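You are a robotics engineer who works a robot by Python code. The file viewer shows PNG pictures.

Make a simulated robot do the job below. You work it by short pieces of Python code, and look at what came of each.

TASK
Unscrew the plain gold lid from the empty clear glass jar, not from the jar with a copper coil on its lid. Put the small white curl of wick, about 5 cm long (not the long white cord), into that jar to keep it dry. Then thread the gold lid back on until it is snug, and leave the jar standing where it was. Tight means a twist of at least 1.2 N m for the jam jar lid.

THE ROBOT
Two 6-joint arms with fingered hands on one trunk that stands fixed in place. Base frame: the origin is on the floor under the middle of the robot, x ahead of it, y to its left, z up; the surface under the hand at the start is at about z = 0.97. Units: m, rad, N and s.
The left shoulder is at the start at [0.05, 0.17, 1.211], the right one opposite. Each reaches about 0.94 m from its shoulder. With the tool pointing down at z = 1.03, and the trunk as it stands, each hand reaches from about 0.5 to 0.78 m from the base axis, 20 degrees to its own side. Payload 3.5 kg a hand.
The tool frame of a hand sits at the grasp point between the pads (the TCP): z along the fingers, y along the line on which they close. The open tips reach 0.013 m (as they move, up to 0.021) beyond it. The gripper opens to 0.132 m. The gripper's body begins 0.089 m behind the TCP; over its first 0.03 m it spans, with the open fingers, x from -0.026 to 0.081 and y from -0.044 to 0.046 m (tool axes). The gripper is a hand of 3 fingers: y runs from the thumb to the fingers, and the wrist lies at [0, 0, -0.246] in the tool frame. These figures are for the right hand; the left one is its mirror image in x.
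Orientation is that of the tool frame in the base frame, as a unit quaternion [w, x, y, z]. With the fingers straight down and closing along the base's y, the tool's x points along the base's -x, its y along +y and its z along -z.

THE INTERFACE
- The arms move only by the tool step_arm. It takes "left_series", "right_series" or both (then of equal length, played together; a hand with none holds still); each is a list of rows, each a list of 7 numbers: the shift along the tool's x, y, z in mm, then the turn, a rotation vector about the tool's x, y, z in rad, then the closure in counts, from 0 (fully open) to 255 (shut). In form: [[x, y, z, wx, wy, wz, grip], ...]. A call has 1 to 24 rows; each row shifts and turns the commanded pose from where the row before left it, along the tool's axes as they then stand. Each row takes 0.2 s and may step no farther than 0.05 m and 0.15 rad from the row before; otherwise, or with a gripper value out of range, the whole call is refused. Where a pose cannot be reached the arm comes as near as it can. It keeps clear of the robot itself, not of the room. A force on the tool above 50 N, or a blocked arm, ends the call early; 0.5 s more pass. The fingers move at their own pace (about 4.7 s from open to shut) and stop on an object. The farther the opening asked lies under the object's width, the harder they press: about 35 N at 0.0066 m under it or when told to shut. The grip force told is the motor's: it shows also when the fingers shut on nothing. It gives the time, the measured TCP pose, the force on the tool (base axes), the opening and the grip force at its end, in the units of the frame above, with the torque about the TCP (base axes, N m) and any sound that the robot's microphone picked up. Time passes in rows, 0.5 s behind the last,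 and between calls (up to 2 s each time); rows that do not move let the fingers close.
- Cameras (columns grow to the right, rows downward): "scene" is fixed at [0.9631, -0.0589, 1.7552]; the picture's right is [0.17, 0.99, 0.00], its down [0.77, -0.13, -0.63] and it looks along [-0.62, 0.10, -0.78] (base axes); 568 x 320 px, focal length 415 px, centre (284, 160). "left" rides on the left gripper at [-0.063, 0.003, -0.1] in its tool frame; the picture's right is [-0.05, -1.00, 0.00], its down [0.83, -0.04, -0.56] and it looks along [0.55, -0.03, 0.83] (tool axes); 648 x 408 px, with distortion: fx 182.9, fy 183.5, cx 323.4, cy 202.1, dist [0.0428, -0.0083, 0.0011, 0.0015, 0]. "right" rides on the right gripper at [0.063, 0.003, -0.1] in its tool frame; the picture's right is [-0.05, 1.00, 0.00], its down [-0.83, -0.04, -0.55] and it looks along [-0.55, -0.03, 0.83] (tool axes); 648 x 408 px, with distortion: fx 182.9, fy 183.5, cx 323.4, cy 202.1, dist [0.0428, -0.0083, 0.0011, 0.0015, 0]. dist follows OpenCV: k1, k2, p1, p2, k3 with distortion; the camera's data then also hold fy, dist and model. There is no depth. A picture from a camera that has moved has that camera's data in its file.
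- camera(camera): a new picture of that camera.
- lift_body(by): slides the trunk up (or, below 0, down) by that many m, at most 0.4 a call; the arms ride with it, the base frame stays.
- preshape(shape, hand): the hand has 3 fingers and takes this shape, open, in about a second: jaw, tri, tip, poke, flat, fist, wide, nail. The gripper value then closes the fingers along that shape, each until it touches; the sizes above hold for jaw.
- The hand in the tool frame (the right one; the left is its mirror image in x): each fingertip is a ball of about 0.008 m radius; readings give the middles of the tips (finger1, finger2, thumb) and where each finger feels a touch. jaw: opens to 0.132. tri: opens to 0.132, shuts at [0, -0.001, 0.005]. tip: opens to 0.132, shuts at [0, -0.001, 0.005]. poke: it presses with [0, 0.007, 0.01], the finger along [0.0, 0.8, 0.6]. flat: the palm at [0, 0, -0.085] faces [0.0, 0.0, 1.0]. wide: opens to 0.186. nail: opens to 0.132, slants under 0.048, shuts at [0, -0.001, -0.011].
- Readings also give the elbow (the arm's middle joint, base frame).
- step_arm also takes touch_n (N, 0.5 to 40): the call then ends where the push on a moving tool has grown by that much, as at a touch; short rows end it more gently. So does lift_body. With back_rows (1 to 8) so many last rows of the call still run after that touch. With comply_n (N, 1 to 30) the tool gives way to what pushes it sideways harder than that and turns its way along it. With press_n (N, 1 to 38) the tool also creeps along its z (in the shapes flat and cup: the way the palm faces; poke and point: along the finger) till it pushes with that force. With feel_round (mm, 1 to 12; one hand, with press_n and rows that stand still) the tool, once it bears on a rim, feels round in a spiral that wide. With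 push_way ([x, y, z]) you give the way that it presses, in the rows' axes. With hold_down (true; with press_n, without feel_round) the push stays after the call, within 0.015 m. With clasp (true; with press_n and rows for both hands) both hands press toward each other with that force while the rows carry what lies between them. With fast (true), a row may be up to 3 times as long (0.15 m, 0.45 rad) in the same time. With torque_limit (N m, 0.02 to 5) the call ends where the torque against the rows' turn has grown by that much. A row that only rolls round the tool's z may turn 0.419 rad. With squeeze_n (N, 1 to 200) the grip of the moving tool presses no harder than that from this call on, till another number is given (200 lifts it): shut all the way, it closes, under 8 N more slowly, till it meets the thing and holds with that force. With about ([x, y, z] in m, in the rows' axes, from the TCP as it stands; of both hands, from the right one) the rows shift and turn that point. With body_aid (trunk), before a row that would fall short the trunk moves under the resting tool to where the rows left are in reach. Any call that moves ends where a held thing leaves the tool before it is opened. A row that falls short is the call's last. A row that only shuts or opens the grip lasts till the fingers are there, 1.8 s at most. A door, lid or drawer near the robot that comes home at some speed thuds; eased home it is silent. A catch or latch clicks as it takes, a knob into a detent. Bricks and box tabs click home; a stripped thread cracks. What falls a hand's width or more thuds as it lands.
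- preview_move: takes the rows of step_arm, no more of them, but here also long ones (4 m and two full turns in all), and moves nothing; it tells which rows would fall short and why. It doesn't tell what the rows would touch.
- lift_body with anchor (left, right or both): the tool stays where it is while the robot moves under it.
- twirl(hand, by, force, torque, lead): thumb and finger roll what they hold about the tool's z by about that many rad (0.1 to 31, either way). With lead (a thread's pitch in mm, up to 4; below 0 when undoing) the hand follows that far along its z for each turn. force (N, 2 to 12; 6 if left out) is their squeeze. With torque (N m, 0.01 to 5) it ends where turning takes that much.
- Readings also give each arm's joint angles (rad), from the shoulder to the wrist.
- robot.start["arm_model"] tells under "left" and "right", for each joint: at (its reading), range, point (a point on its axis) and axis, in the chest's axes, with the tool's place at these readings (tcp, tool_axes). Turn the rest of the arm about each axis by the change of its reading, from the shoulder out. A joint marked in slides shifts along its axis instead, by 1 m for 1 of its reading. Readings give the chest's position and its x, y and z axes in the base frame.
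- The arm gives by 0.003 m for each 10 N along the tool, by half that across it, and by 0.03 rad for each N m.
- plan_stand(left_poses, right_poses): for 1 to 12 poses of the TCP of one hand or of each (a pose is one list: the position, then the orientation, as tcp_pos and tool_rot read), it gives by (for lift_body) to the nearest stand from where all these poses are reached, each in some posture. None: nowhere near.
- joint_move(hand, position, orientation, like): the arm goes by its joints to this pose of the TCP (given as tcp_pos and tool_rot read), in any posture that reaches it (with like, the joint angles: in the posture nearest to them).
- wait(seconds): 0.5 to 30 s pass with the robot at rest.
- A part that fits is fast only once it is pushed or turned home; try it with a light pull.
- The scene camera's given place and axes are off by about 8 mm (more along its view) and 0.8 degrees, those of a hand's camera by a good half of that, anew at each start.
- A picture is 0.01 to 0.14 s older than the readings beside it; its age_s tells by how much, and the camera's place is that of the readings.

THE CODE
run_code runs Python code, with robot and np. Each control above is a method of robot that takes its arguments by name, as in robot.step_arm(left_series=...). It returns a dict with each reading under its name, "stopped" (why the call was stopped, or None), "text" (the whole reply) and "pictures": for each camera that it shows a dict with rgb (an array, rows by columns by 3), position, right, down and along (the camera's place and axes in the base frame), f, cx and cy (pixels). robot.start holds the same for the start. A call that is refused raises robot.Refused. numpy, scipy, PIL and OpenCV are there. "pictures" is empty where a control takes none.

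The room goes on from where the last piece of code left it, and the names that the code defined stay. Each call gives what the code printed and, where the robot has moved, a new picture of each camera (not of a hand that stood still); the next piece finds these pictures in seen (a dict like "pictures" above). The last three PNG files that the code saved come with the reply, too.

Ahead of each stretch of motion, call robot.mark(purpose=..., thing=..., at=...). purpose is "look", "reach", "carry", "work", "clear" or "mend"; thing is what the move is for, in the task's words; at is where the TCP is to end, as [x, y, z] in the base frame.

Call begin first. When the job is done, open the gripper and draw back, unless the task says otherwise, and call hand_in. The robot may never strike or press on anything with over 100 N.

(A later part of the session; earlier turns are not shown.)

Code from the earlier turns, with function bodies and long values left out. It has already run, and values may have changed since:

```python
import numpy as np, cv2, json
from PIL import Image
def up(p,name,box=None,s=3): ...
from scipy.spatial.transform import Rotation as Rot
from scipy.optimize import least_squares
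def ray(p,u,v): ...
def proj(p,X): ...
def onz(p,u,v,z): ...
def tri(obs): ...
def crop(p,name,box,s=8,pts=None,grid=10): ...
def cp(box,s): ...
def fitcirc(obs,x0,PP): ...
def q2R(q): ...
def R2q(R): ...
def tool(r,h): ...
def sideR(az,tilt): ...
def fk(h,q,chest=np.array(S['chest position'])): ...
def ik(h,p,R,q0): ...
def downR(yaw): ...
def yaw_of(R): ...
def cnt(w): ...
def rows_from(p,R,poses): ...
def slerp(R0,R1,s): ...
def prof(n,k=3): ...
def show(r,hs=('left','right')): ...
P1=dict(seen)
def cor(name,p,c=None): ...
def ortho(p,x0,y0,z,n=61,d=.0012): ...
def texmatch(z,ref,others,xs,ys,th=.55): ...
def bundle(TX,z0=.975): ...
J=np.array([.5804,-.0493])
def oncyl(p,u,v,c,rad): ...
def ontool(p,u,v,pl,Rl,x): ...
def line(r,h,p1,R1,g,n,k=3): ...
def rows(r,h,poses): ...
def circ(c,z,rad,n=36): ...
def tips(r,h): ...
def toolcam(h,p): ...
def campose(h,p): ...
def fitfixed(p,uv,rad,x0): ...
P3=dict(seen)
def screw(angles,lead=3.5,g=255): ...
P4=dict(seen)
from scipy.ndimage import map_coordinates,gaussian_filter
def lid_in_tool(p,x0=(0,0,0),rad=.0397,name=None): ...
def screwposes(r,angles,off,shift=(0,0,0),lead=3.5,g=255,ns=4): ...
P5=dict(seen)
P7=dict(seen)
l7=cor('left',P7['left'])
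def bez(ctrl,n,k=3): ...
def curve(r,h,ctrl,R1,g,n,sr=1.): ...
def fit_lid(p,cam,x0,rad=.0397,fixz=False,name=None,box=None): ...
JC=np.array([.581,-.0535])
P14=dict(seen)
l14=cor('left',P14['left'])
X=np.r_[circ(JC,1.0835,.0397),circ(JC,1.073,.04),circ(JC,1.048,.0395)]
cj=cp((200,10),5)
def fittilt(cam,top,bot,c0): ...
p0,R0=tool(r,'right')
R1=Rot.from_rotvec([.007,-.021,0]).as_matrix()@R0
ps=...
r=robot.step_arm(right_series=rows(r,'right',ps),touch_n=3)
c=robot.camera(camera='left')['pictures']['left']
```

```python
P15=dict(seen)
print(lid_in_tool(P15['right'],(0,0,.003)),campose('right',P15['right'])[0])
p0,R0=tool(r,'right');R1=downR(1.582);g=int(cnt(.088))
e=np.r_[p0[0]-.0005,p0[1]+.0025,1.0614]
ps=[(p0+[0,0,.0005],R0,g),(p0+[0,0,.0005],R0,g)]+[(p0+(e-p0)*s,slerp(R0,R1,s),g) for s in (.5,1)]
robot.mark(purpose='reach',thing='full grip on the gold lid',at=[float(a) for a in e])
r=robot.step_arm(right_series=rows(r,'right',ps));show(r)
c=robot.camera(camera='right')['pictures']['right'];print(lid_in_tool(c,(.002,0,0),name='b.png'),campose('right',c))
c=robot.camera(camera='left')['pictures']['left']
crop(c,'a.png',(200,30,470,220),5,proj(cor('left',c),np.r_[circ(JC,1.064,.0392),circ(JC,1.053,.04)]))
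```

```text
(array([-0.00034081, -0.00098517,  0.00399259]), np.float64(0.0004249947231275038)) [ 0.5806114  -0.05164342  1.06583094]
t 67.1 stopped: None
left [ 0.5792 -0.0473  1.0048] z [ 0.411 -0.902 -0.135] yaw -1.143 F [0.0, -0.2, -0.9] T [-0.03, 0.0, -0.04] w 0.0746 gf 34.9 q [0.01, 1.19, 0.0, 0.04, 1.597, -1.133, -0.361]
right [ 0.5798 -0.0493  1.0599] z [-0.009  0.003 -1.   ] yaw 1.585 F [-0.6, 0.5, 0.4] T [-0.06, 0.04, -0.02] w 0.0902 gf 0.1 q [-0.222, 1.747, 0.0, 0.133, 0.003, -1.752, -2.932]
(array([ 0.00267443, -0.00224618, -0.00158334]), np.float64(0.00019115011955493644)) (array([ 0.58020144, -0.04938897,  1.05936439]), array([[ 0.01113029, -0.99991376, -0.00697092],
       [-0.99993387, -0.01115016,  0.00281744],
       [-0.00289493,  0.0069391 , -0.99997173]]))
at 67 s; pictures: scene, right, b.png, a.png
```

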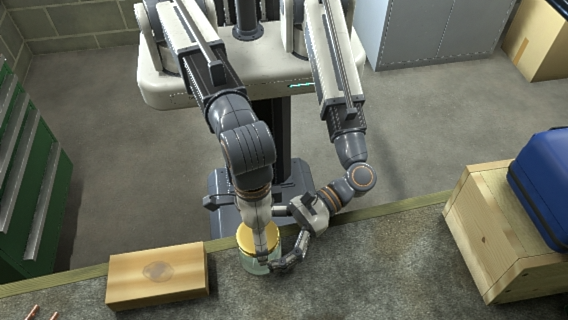

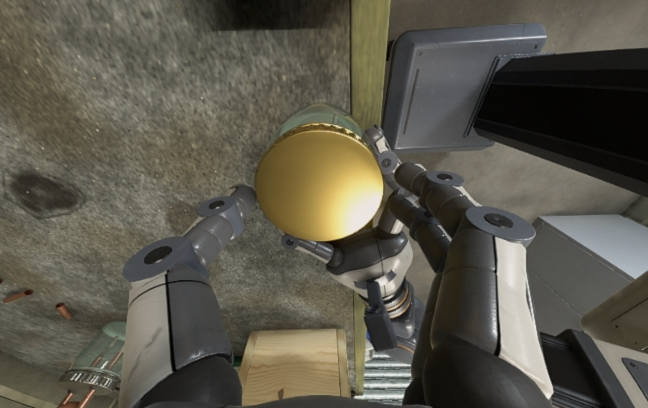

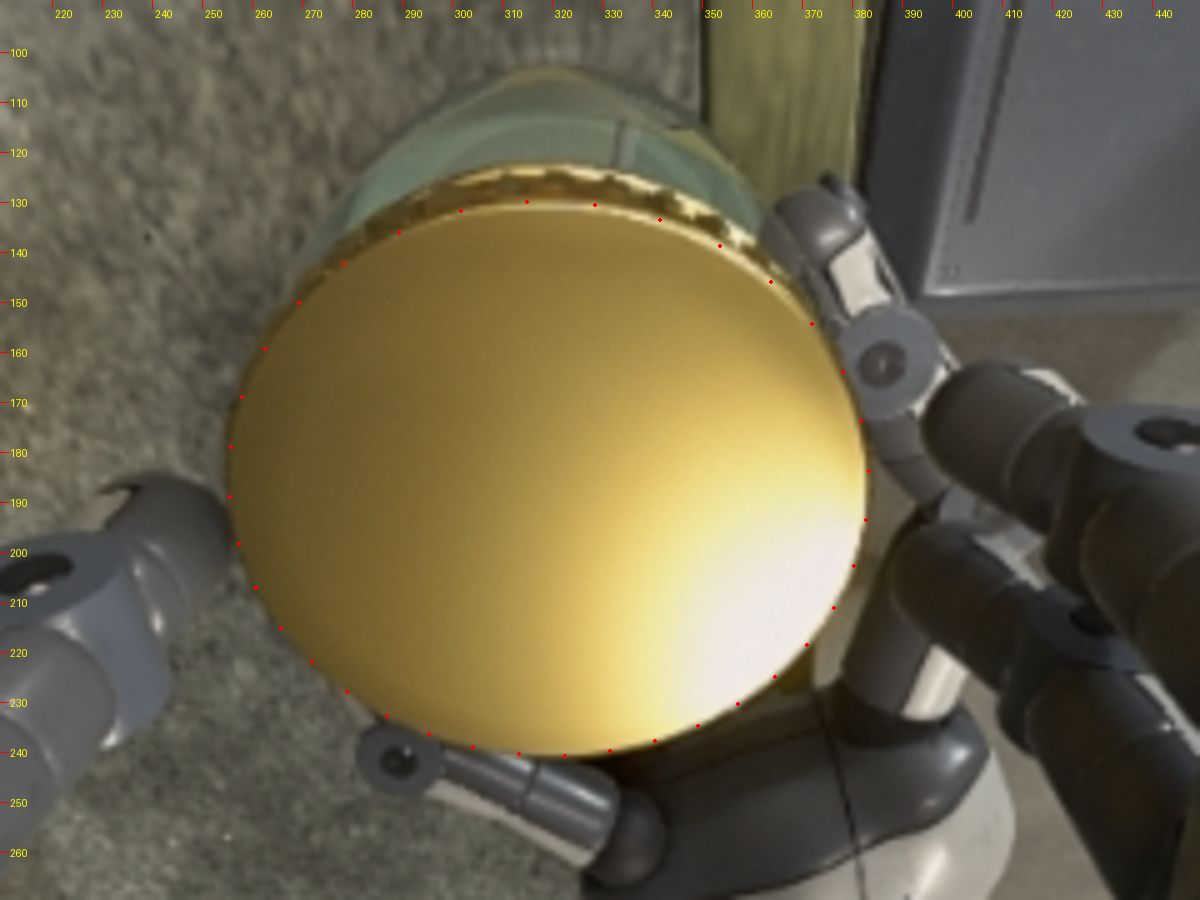

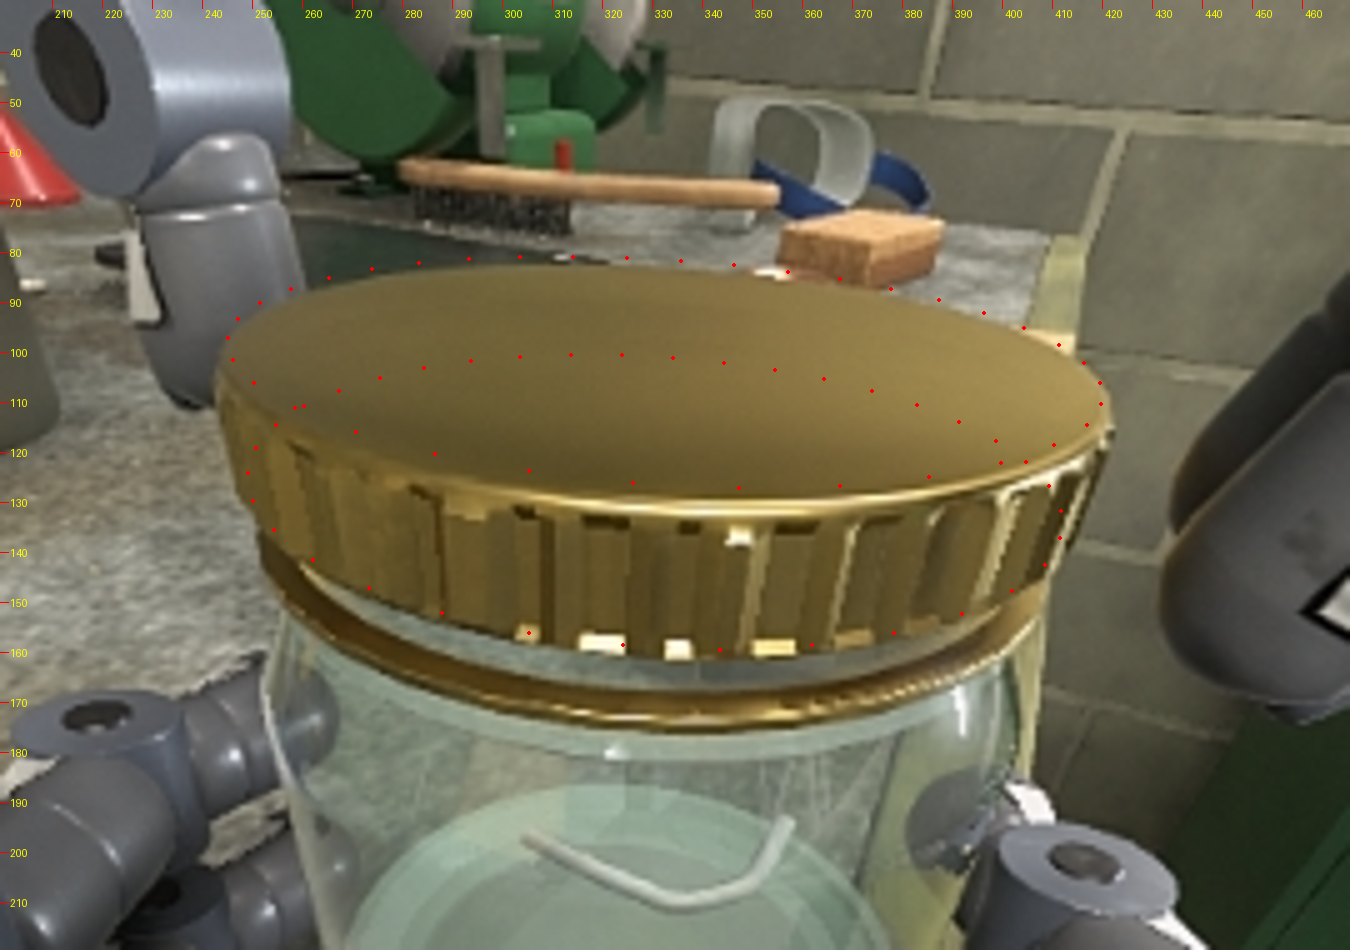

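```python
p0,R0=tool(r,'right');R1=downR(1.585);e=p0+R0@np.array([.0005,-.0016,-.0009])
r=robot.step_arm(right_series=rows(r,'right',[(e,R1,255)])+[[0,0,0,0,0,0,255]]*3);show(r);print(r.get('right_touch'),r.get('right_mean force'))
c=robot.camera(camera='right')['pictures']['right'];x,_=lid_in_tool(c,(.002,0,0));print(x)
if np.linalg.norm(r['right_mean force'])<4 and r['right_gripper_force']>30:
    robot.mark(purpose='work',thing='screw the gold lid on',at=[float(JC[0]),float(JC[1]),1.059])
    off=[x[0],x[1],0];q_start=r['right_joint angles'][6]
    an=[.05,.1]+[.14]*15+[.1,.1,.1]
    r=robot.step_arm(right_series=rows(r,'right',screwposes(r,an,off,(0,0,-.0007),lead=3)),torque_limit=.35);print(r['text'])
    c=robot.camera(camera='left')['pictures']['left']
    crop(c,'a.png',(200,30,470,220),5)
```

```text
t 68.4 stopped: None
left [ 0.5794 -0.0473  1.0049] z [ 0.411 -0.901 -0.137] yaw -1.143 F [0.7, -0.2, 0.3] T [-0.03, 0.0, -0.09] w 0.0746 gf 34.9 q [0.01, 1.19, 0.0, 0.04, 1.597, -1.133, -0.36]
right [ 0.5811 -0.0518  1.0605] z [ 0.001  0.001 -1.   ] yaw 1.582 F [-0.4, 0.6, 0.2] T [-0.02, -0.05, 0.09] w 0.0717 gf 35.2 q [-0.218, 1.749, 0.0, 0.133, 0.002, -1.747, -2.934]
[[0.01, 0.038, 0.006], [-0.0102, 0.0373, 0.0057], [0.0011, -0.039, 0.0043]] [-0.49, -0.45, 0.06]
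[ 0.00178705 -0.00039775 -0.00119752]
time: 71.6
left_tcp_pos: [0.5797, -0.0475, 1.0047]
left_tool_rot: [0.551, 0.413, 0.631, -0.357]
left_contact_force: [-0.4, -2.2, 0.3]
left_wrist_torque: [0.05, -0.15, 0.23]
left_gripper_width: 0.0745
left_gripper_force: 35.0
left_shape: jaw
left_fingertips: [[-0.0114, 0.045, 0.0049], [0.0125, 0.0453, 0.0052], [0.0012, -0.048, 0.0042]]
left_touch: [[-0.0123, 0.0404, 0.0059], [0.0107, 0.0409, 0.0049], [0.0, -0.0424, 0.0042]]
left_joint angles: [0.012, 1.192, 0.0, 0.044, 1.59, -1.143, -0.361]
left_elbow: [0.3892, 0.1754, 1.075]
right_tcp_pos: [0.5844, -0.0537, 1.06]
right_tool_rot: [0.0, 0.006, 1.0, 0.0]
right_contact_force: [2.1, 3.2, 0.2]
right_wrist_torque: [-0.02, -0.01, -0.26]
right_gripper_width: 0.0689
right_gripper_force: 35.5
right_shape: jaw
right_fingertips: [[0.0127, 0.0421, 0.0048], [-0.0115, 0.0413, 0.0048], [0.0002, -0.0452, 0.0042]]
right_touch: [[0.011, 0.0388, 0.005], [-0.0093, 0.0369, 0.0043], [0.0007, -0.0389, 0.0037]]
right_joint angles: [-0.216, 1.744, 0.0, 0.134, 0.0, -1.744, -1.342]
right_elbow: [0.4873, -0.0734, 1.287]
right joints allow a turn about the tool's z of: [4.363, -1.571]
trunk travel left (down, up): [-0.696, 0.014]
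chest position: [0.0023, 0.0004, 1.2099]
chest axes: [[1.0, 0.0, -0.0009], [0.0, 1.0, -0.0001], [0.0009, 0.0001, 1.0]]
stopped in row 14 (right hand): the torque grew by the amount asked; the commanded pose is now the measured one
at 72 s; pictures: scene, right, a.png
```

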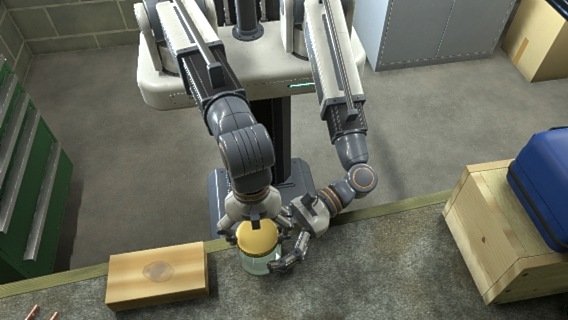

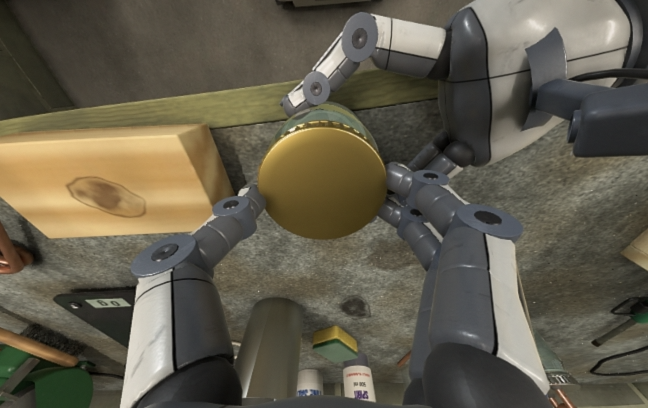

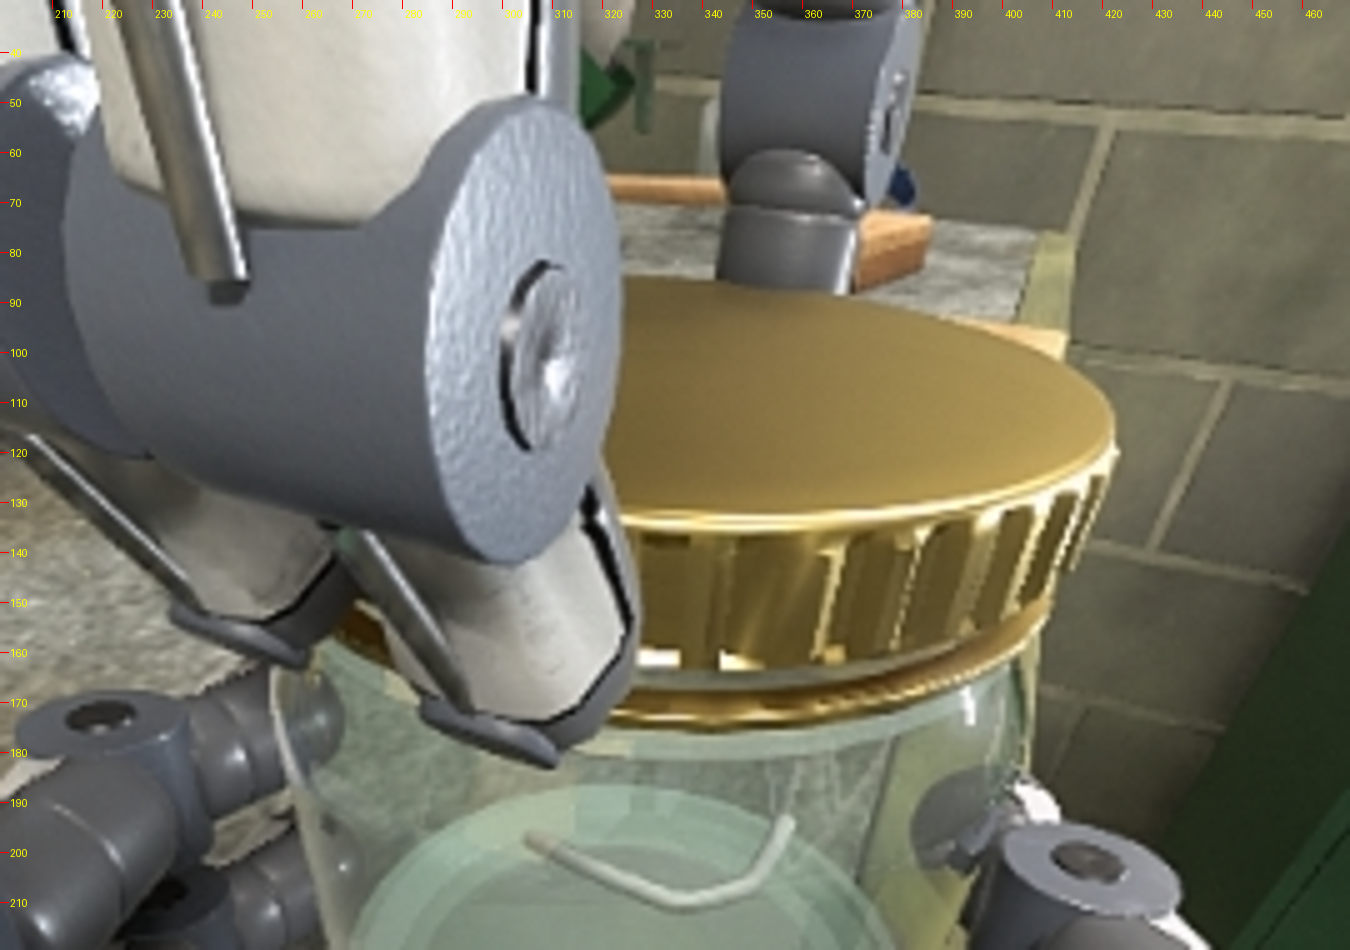

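```python
P16=dict(seen);P16['left']=c
def unwrap(p,cen,rad=.0395,z0=1.040,z1=1.068):
    cam=cor('left',p);d=cam['position'][:2]-cen;a0=np.arctan2(d[1],d[0])
    A,Z=np.meshgrid(a0+np.linspace(-1.15,1.15,900),np.linspace(z1,z0,280))
    uv=proj(cam,np.stack([cen[0]+rad*np.cos(A).ravel(),cen[1]+rad*np.sin(A).ravel(),Z.ravel()],1)).astype(np.float32).reshape(280,900,2)
    return cv2.remap(p['rgb'],uv[...,0],uv[...,1],cv2.INTER_CUBIC)
def dot(p):
    g=gaussian_filter(p['rgb'].mean(2),.6)[215:235,315:335];i,j=np.unravel_index(g.argmin(),g.shape)
    return onz(cor('left',p),315+j,215+i,.9749)[:2]
ims=[]
for P in (P3,P4,P5,P16):
    d=dot(P['left']);print(d);ims.append(unwrap(P['left'],d))
Image.fromarray(np.concatenate(ims)).save('a.png')
print(lid_in_tool(P16['right'],(.002,0,0)))
```

```text
[ 0.57954167 -0.048643  ]
[ 0.58249647 -0.05178753]
[ 0.58049326 -0.05381796]
[ 0.58103185 -0.05313888]
(array([ 0.00454414, -0.00053785, -0.00422441]), np.float64(0.0005367329418306671))
at 72 s; pictures: a.png
```

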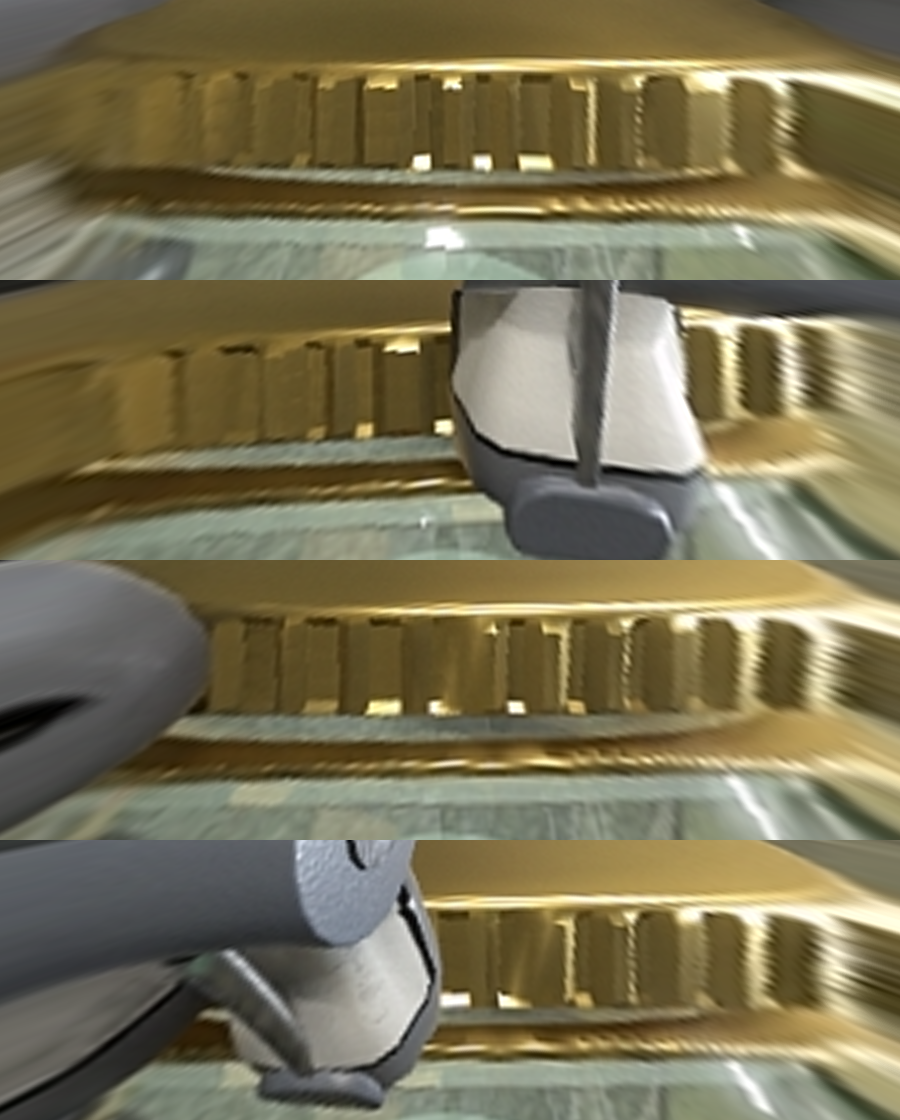

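```python
an=[.02]*16
r=robot.step_arm(right_series=rows(r,'right',screwposes(r,an,[.0015,-.0004,0],(.0008,.0014,-.0003),lead=3)),torque_limit=1.4);print(r['text'])
c=robot.camera(camera='left')['pictures']['left']
crop(c,'a.png',(200,50,470,290),4)
```

```text
time: 76.3
left_tcp_pos: [0.5787, -0.0468, 1.0054]
left_tool_rot: [0.545, 0.425, 0.623, -0.367]
left_contact_force: [0.0, 3.4, 1.7]
left_wrist_torque: [-0.04, -0.03, -1.33]
left_gripper_width: 0.0749
left_gripper_force: 35.0
left_shape: jaw
left_fingertips: [[-0.012, 0.0467, 0.0053], [0.0124, 0.047, 0.006], [0.0006, -0.0474, 0.0038]]
left_touch: [[-0.0122, 0.0407, 0.0044], [0.0103, 0.041, 0.0056], [-0.0002, -0.042, 0.0045]]
left_joint angles: [0.021, 1.197, 0.0, 0.051, 1.571, -1.187, -0.356]
left_elbow: [0.3925, 0.1764, 1.0756]
right_tcp_pos: [0.5841, -0.0516, 1.0592]
right_tool_rot: [-0.001, 0.143, 0.99, -0.005]
right_contact_force: [-0.5, -4.4, 2.5]
right_wrist_torque: [-0.07, 0.06, 1.32]
right_gripper_width: 0.0692
right_gripper_force: 35.1
right_shape: jaw
right_fingertips: [[0.0127, 0.0421, 0.0048], [-0.0115, 0.0413, 0.0048], [0.0002, -0.0452, 0.0042]]
right_touch: [[0.0115, 0.0376, 0.0056], [-0.0104, 0.0361, 0.0046], [0.0016, -0.0398, 0.0038]]
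right_joint angles: [-0.22, 1.744, 0.0, 0.136, -0.005, -1.749, -1.066]
right_elbow: [0.4851, -0.0722, 1.2893]
right joints allow a turn about the tool's z of: [4.014, -1.92]
trunk travel left (down, up): [-0.696, 0.014]
chest position: [0.0021, 0.0004, 1.2099]
chest axes: [[1.0, 0.0, -0.0008], [0.0, 1.0, -0.0001], [0.0008, 0.0001, 1.0]]
at 76 s; pictures: scene, right, a.png
```

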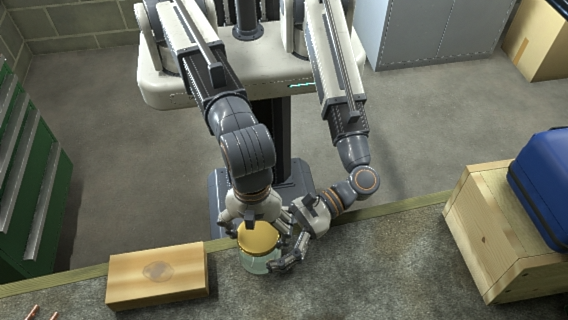

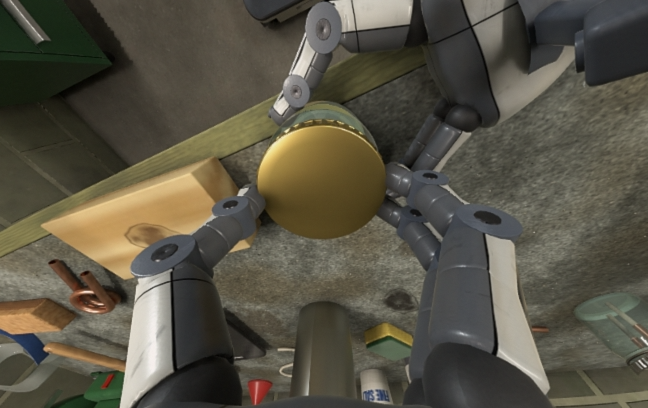

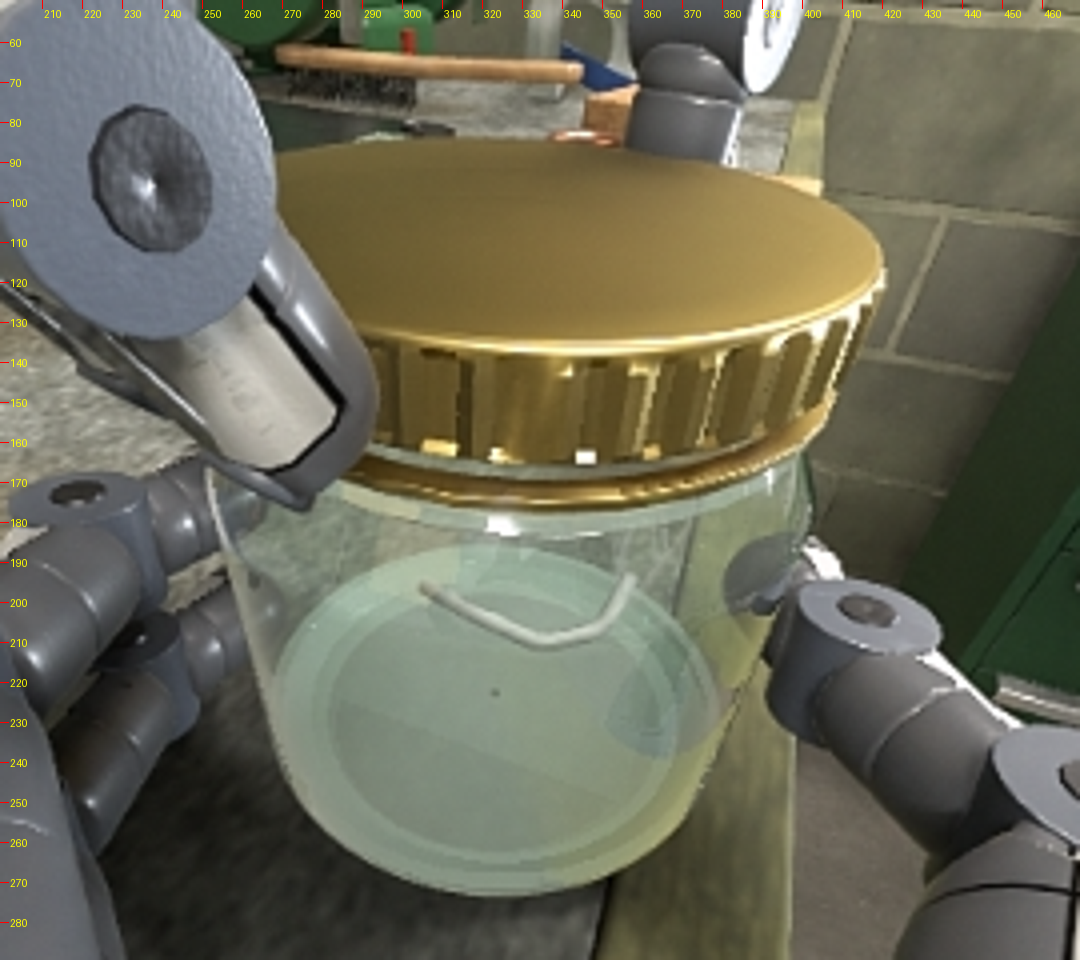

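```python
r=robot.step_arm(right_series=rows(r,'right',screwposes(r,[.015]*4,[.002,-.0004,0],(0,-.0008,0),lead=0)),torque_limit=.5);print(r['text'])
c=robot.camera(camera='left')['pictures']['left']
crop(c,'a.png',(200,50,470,290),4)
```

```text
time: 77.4
left_tcp_pos: [0.5787, -0.0471, 1.0053]
left_tool_rot: [0.545, 0.425, 0.623, -0.367]
left_contact_force: [-0.2, 3.4, 0.3]
left_wrist_torque: [0.04, -0.12, -1.32]
left_gripper_width: 0.0749
left_gripper_force: 35.2
left_shape: jaw
left_fingertips: [[-0.012, 0.0467, 0.0053], [0.0124, 0.047, 0.006], [0.0006, -0.0474, 0.0038]]
left_touch: [[-0.012, 0.0411, 0.0055], [0.0106, 0.0408, 0.0047], [-0.0003, -0.0425, 0.0032]]
left_joint angles: [0.019, 1.197, 0.0, 0.051, 1.571, -1.189, -0.354]
left_elbow: [0.3934, 0.1773, 1.0762]
right_tcp_pos: [0.586, -0.0532, 1.06]
right_tool_rot: [-0.003, 0.173, 0.985, 0.001]
right_contact_force: [-0.1, -3.3, -0.1]
right_wrist_torque: [-0.1, 0.03, 1.4]
right_gripper_width: 0.0692
right_gripper_force: 35.0
right_shape: jaw
right_fingertips: [[0.0127, 0.0421, 0.0048], [-0.0115, 0.0413, 0.0048], [0.0002, -0.0452, 0.0042]]
right_touch: [[0.0101, 0.0388, 0.0048], [-0.0098, 0.036, 0.0053], [0.0013, -0.0408, 0.0041]]
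right_joint angles: [-0.213, 1.744, 0.0, 0.138, 0.003, -1.749, -1.011]
right_elbow: [0.4907, -0.0731, 1.2896]
right joints allow a turn about the tool's z of: [3.84, -1.92]
trunk travel left (down, up): [-0.696, 0.014]
chest position: [0.0022, 0.0004, 1.2099]
chest axes: [[1.0, 0.0, -0.0008], [0.0, 1.0, -0.0001], [0.0008, 0.0001, 1.0]]
at 77 s; pictures: scene, right, a.png
```

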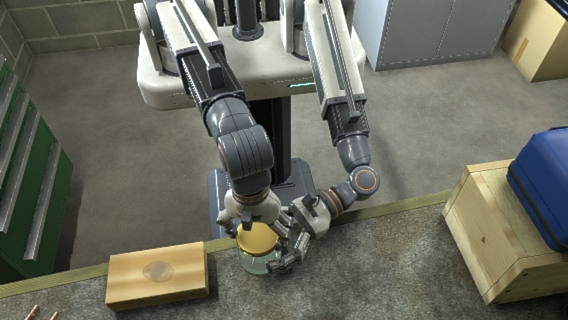

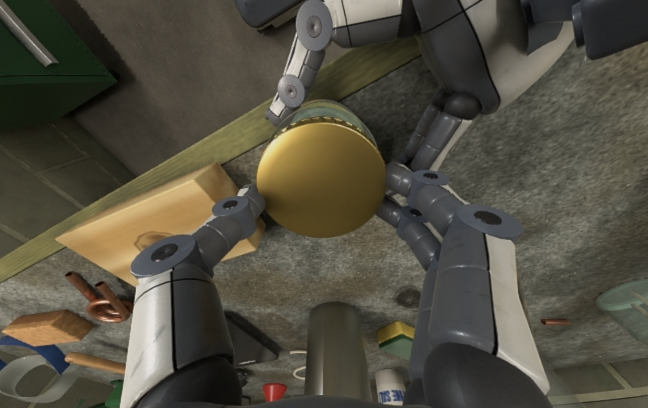

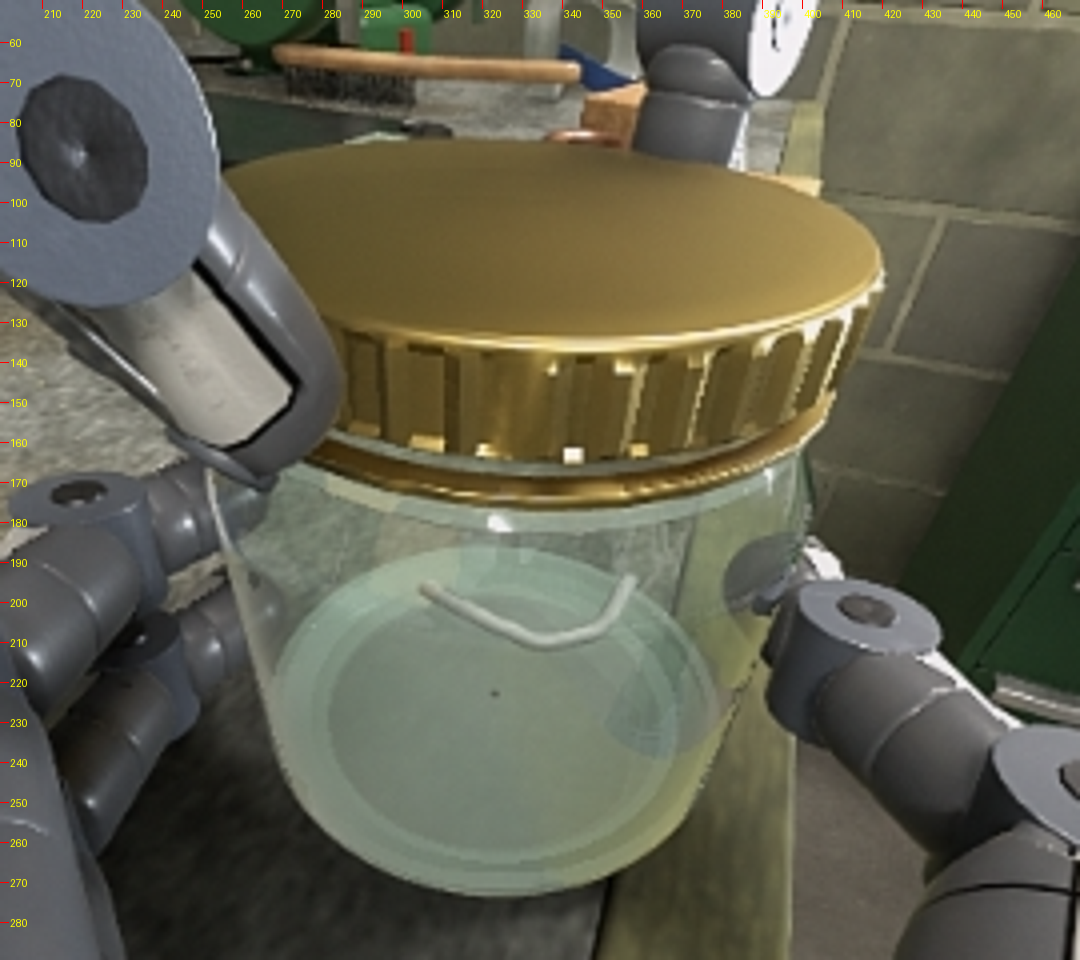

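```python
endR=np.array([.585,-.15,1.18])
robot.mark(purpose='clear',thing='closed glass jar',at=[float(a) for a in endR])
gR=int(cnt(.11));gL=int(cnt(.122))
r=robot.step_arm(right_series=[[0,0,0,0,0,0,gR]]);show(r)
p0,R0=tool(r,'right');pl0_,Rl0_=tool(r,'left')
Rp=curve(r,'right',[p0+[0,0,.07],p0+[0,0,.11],endR],R0,gR,16)
Lp=[(pl0_,Rl0_,gL)]*7+line(r,'left',pl0_-.085*Rl0_[:,2]+[.003,0,.004],Rl0_,gL,9)
Lr=rows(r,'left',Lp);Rr=rows(r,'right',Rp)
t=robot.preview_move(left_series=Lr,right_series=Rr)['text'];print(t)
if t.startswith('every row') and r['right_gripper_width']>.095:
    r=robot.step_arm(left_series=Lr,right_series=Rr);print(r['text'])
```

```text
t 79.0 stopped: None
left [ 0.5795 -0.0464  1.0051] z [ 0.404 -0.904 -0.138] yaw -1.151 F [0.7, 0.1, 0.1] T [0.02, -0.02, 0.0] w 0.0746 gf 34.9 q [0.012, 1.192, 0.0, 0.042, 1.592, -1.141, -0.36]
right [ 0.5864 -0.0536  1.0605] z [-0.007  0.005 -1.   ] yaw -0.39 F [0.2, 0.3, -0.4] T [-0.03, 0.02, -0.04] w 0.1081 gf 0.1 q [-0.213, 1.744, 0.0, 0.136, 0.005, -1.747, -0.969]
every row is in reach
left fingertips at the last pose, as now bent (base frame): [[0.594, 0.042, 1.032], [0.592, 0.045, 1.009], [0.508, 0.006, 1.02]]
right fingertips at the last pose, as now bent (base frame): [[0.596, -0.086, 1.174], [0.618, -0.095, 1.174], [0.559, -0.208, 1.175]]
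time: 82.7
left_tcp_pos: [0.5489, 0.0291, 1.0217]
left_tool_rot: [0.553, 0.411, 0.632, -0.356]
left_contact_force: [0.2, 0.6, 0.3]
left_wrist_torque: [0.0, 0.0, -0.02]
left_gripper_width: 0.1214
left_gripper_force: 0.1
left_shape: jaw
left_fingertips: [[-0.0118, 0.0685, 0.0061], [0.0122, 0.0691, 0.0046], [-0.0003, -0.07, 0.0045]]
left_joint angles: [0.201, 1.208, 0.0, 0.016, 1.518, -1.318, -0.347]
left_elbow: [0.3572, 0.2323, 1.089]
right_tcp_pos: [0.5828, -0.1472, 1.1777]
right_tool_rot: [-0.003, 0.193, 0.981, 0.001]
right_contact_force: [0.0, -0.6, -0.3]
right_wrist_torque: [0.04, 0.0, 0.0]
right_gripper_width: 0.1082
right_gripper_force: 0.0
right_shape: jaw
right_fingertips: [[0.012, 0.0633, 0.0044], [-0.0117, 0.0631, 0.0048], [-0.0003, -0.0643, 0.0042]]
right_joint angles: [-0.037, 1.955, 0.0, 0.155, 0.005, -1.96, -1.143]
right_elbow: [0.4923, -0.156, 1.3902]
left joints allow a turn about the tool's z of: [2.618, -3.316]
right joints allow a turn about the tool's z of: [4.014, -1.745]
trunk travel left (down, up): [-0.696, 0.014]
chest position: [0.0022, 0.0004, 1.2099]
chest axes: [[1.0, 0.0, -0.0009], [0.0, 1.0, -0.0001], [0.0009, 0.0001, 1.0]]
at 83 s; pictures: scene, right, left
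```

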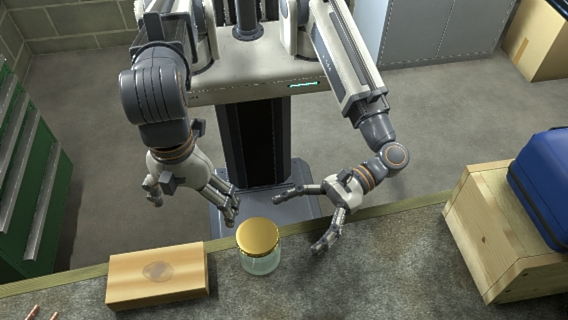

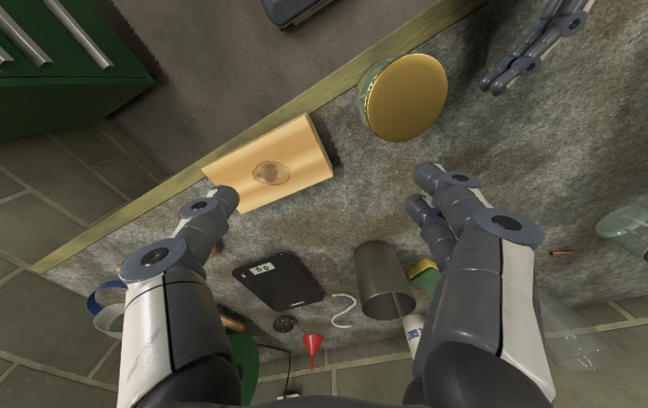

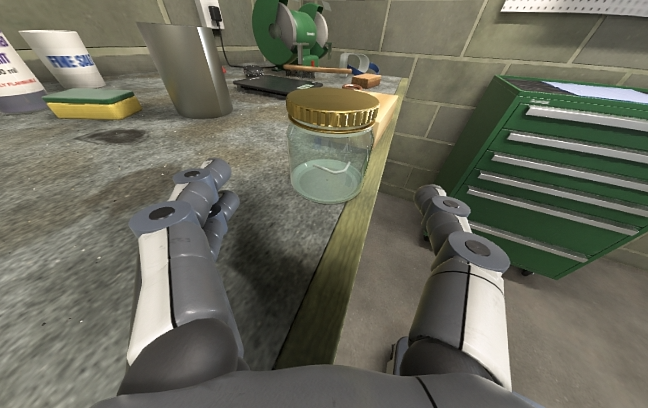

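```python
PE=dict(seen)
a=Image.fromarray(P1['left']['rgb']).crop((265,75,390,215)).resize((750,840),Image.BICUBIC)
b=Image.fromarray(PE['left']['rgb']).crop((270,75,395,215)).resize((750,840),Image.BICUBIC)
Image.fromarray(np.concatenate([np.array(a),np.array(b)],1)).save('a.png')
for P in (P1,PE): print(fit_lid(P['scene'],cor('scene',P['scene']),[*J,1.061],fixz=True))
print([round(float(np.linalg.norm(t[:2]-JC)-.05),3) for t in tips(r,'left')])
```

```text
(array([ 0.57878589, -0.05072463,  1.06094758]), np.float64(5.241780031095545e-06))
(array([ 0.58156928, -0.05428419,  1.06117428]), np.float64(1.7427554737592387e-05))
[0.059, 0.063, 0.057]
at 83 s; pictures: a.png
```

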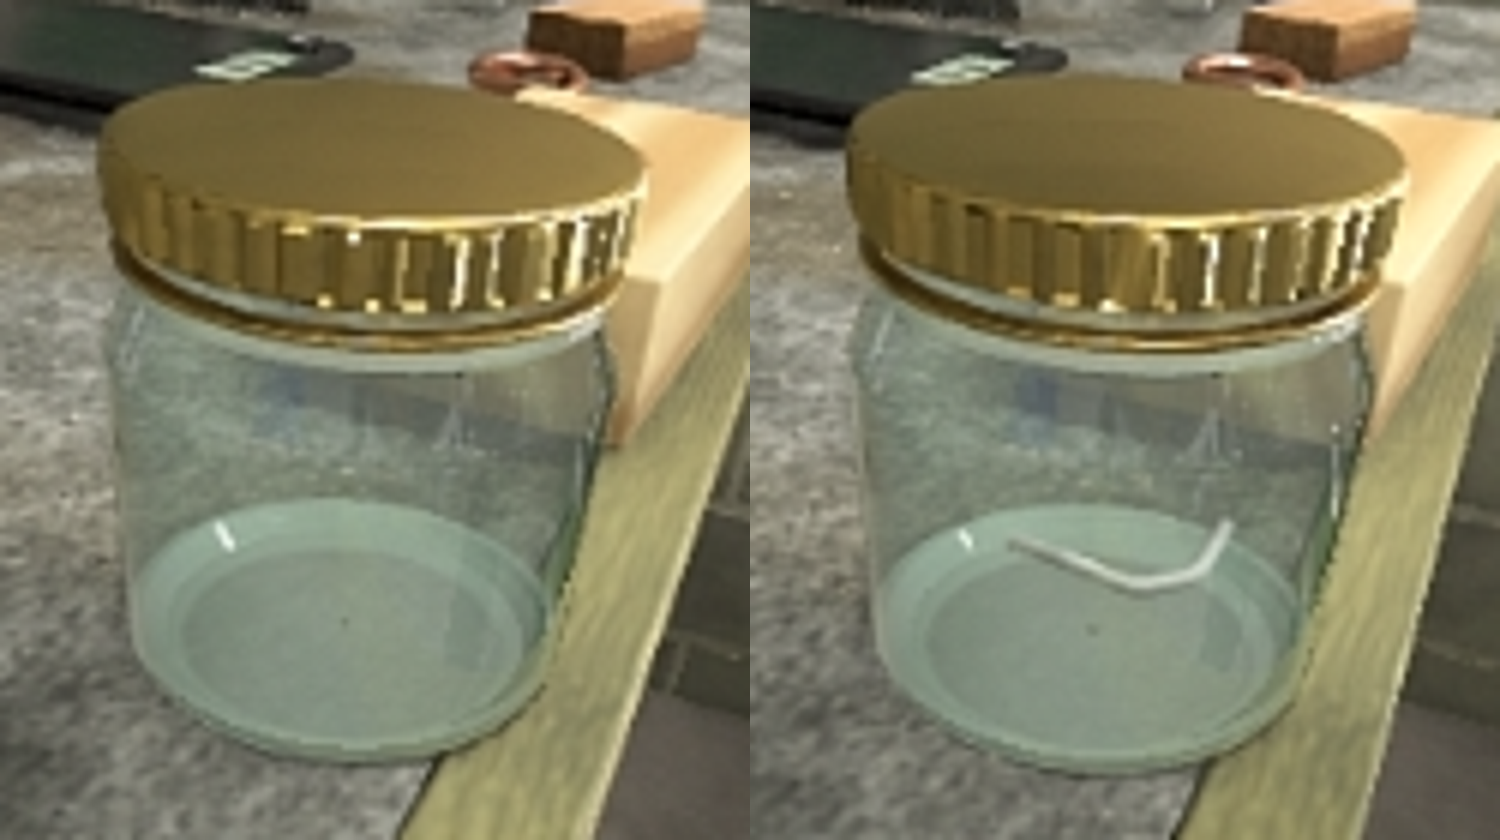

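Request:
hand_in()

```text
Handed in.
```

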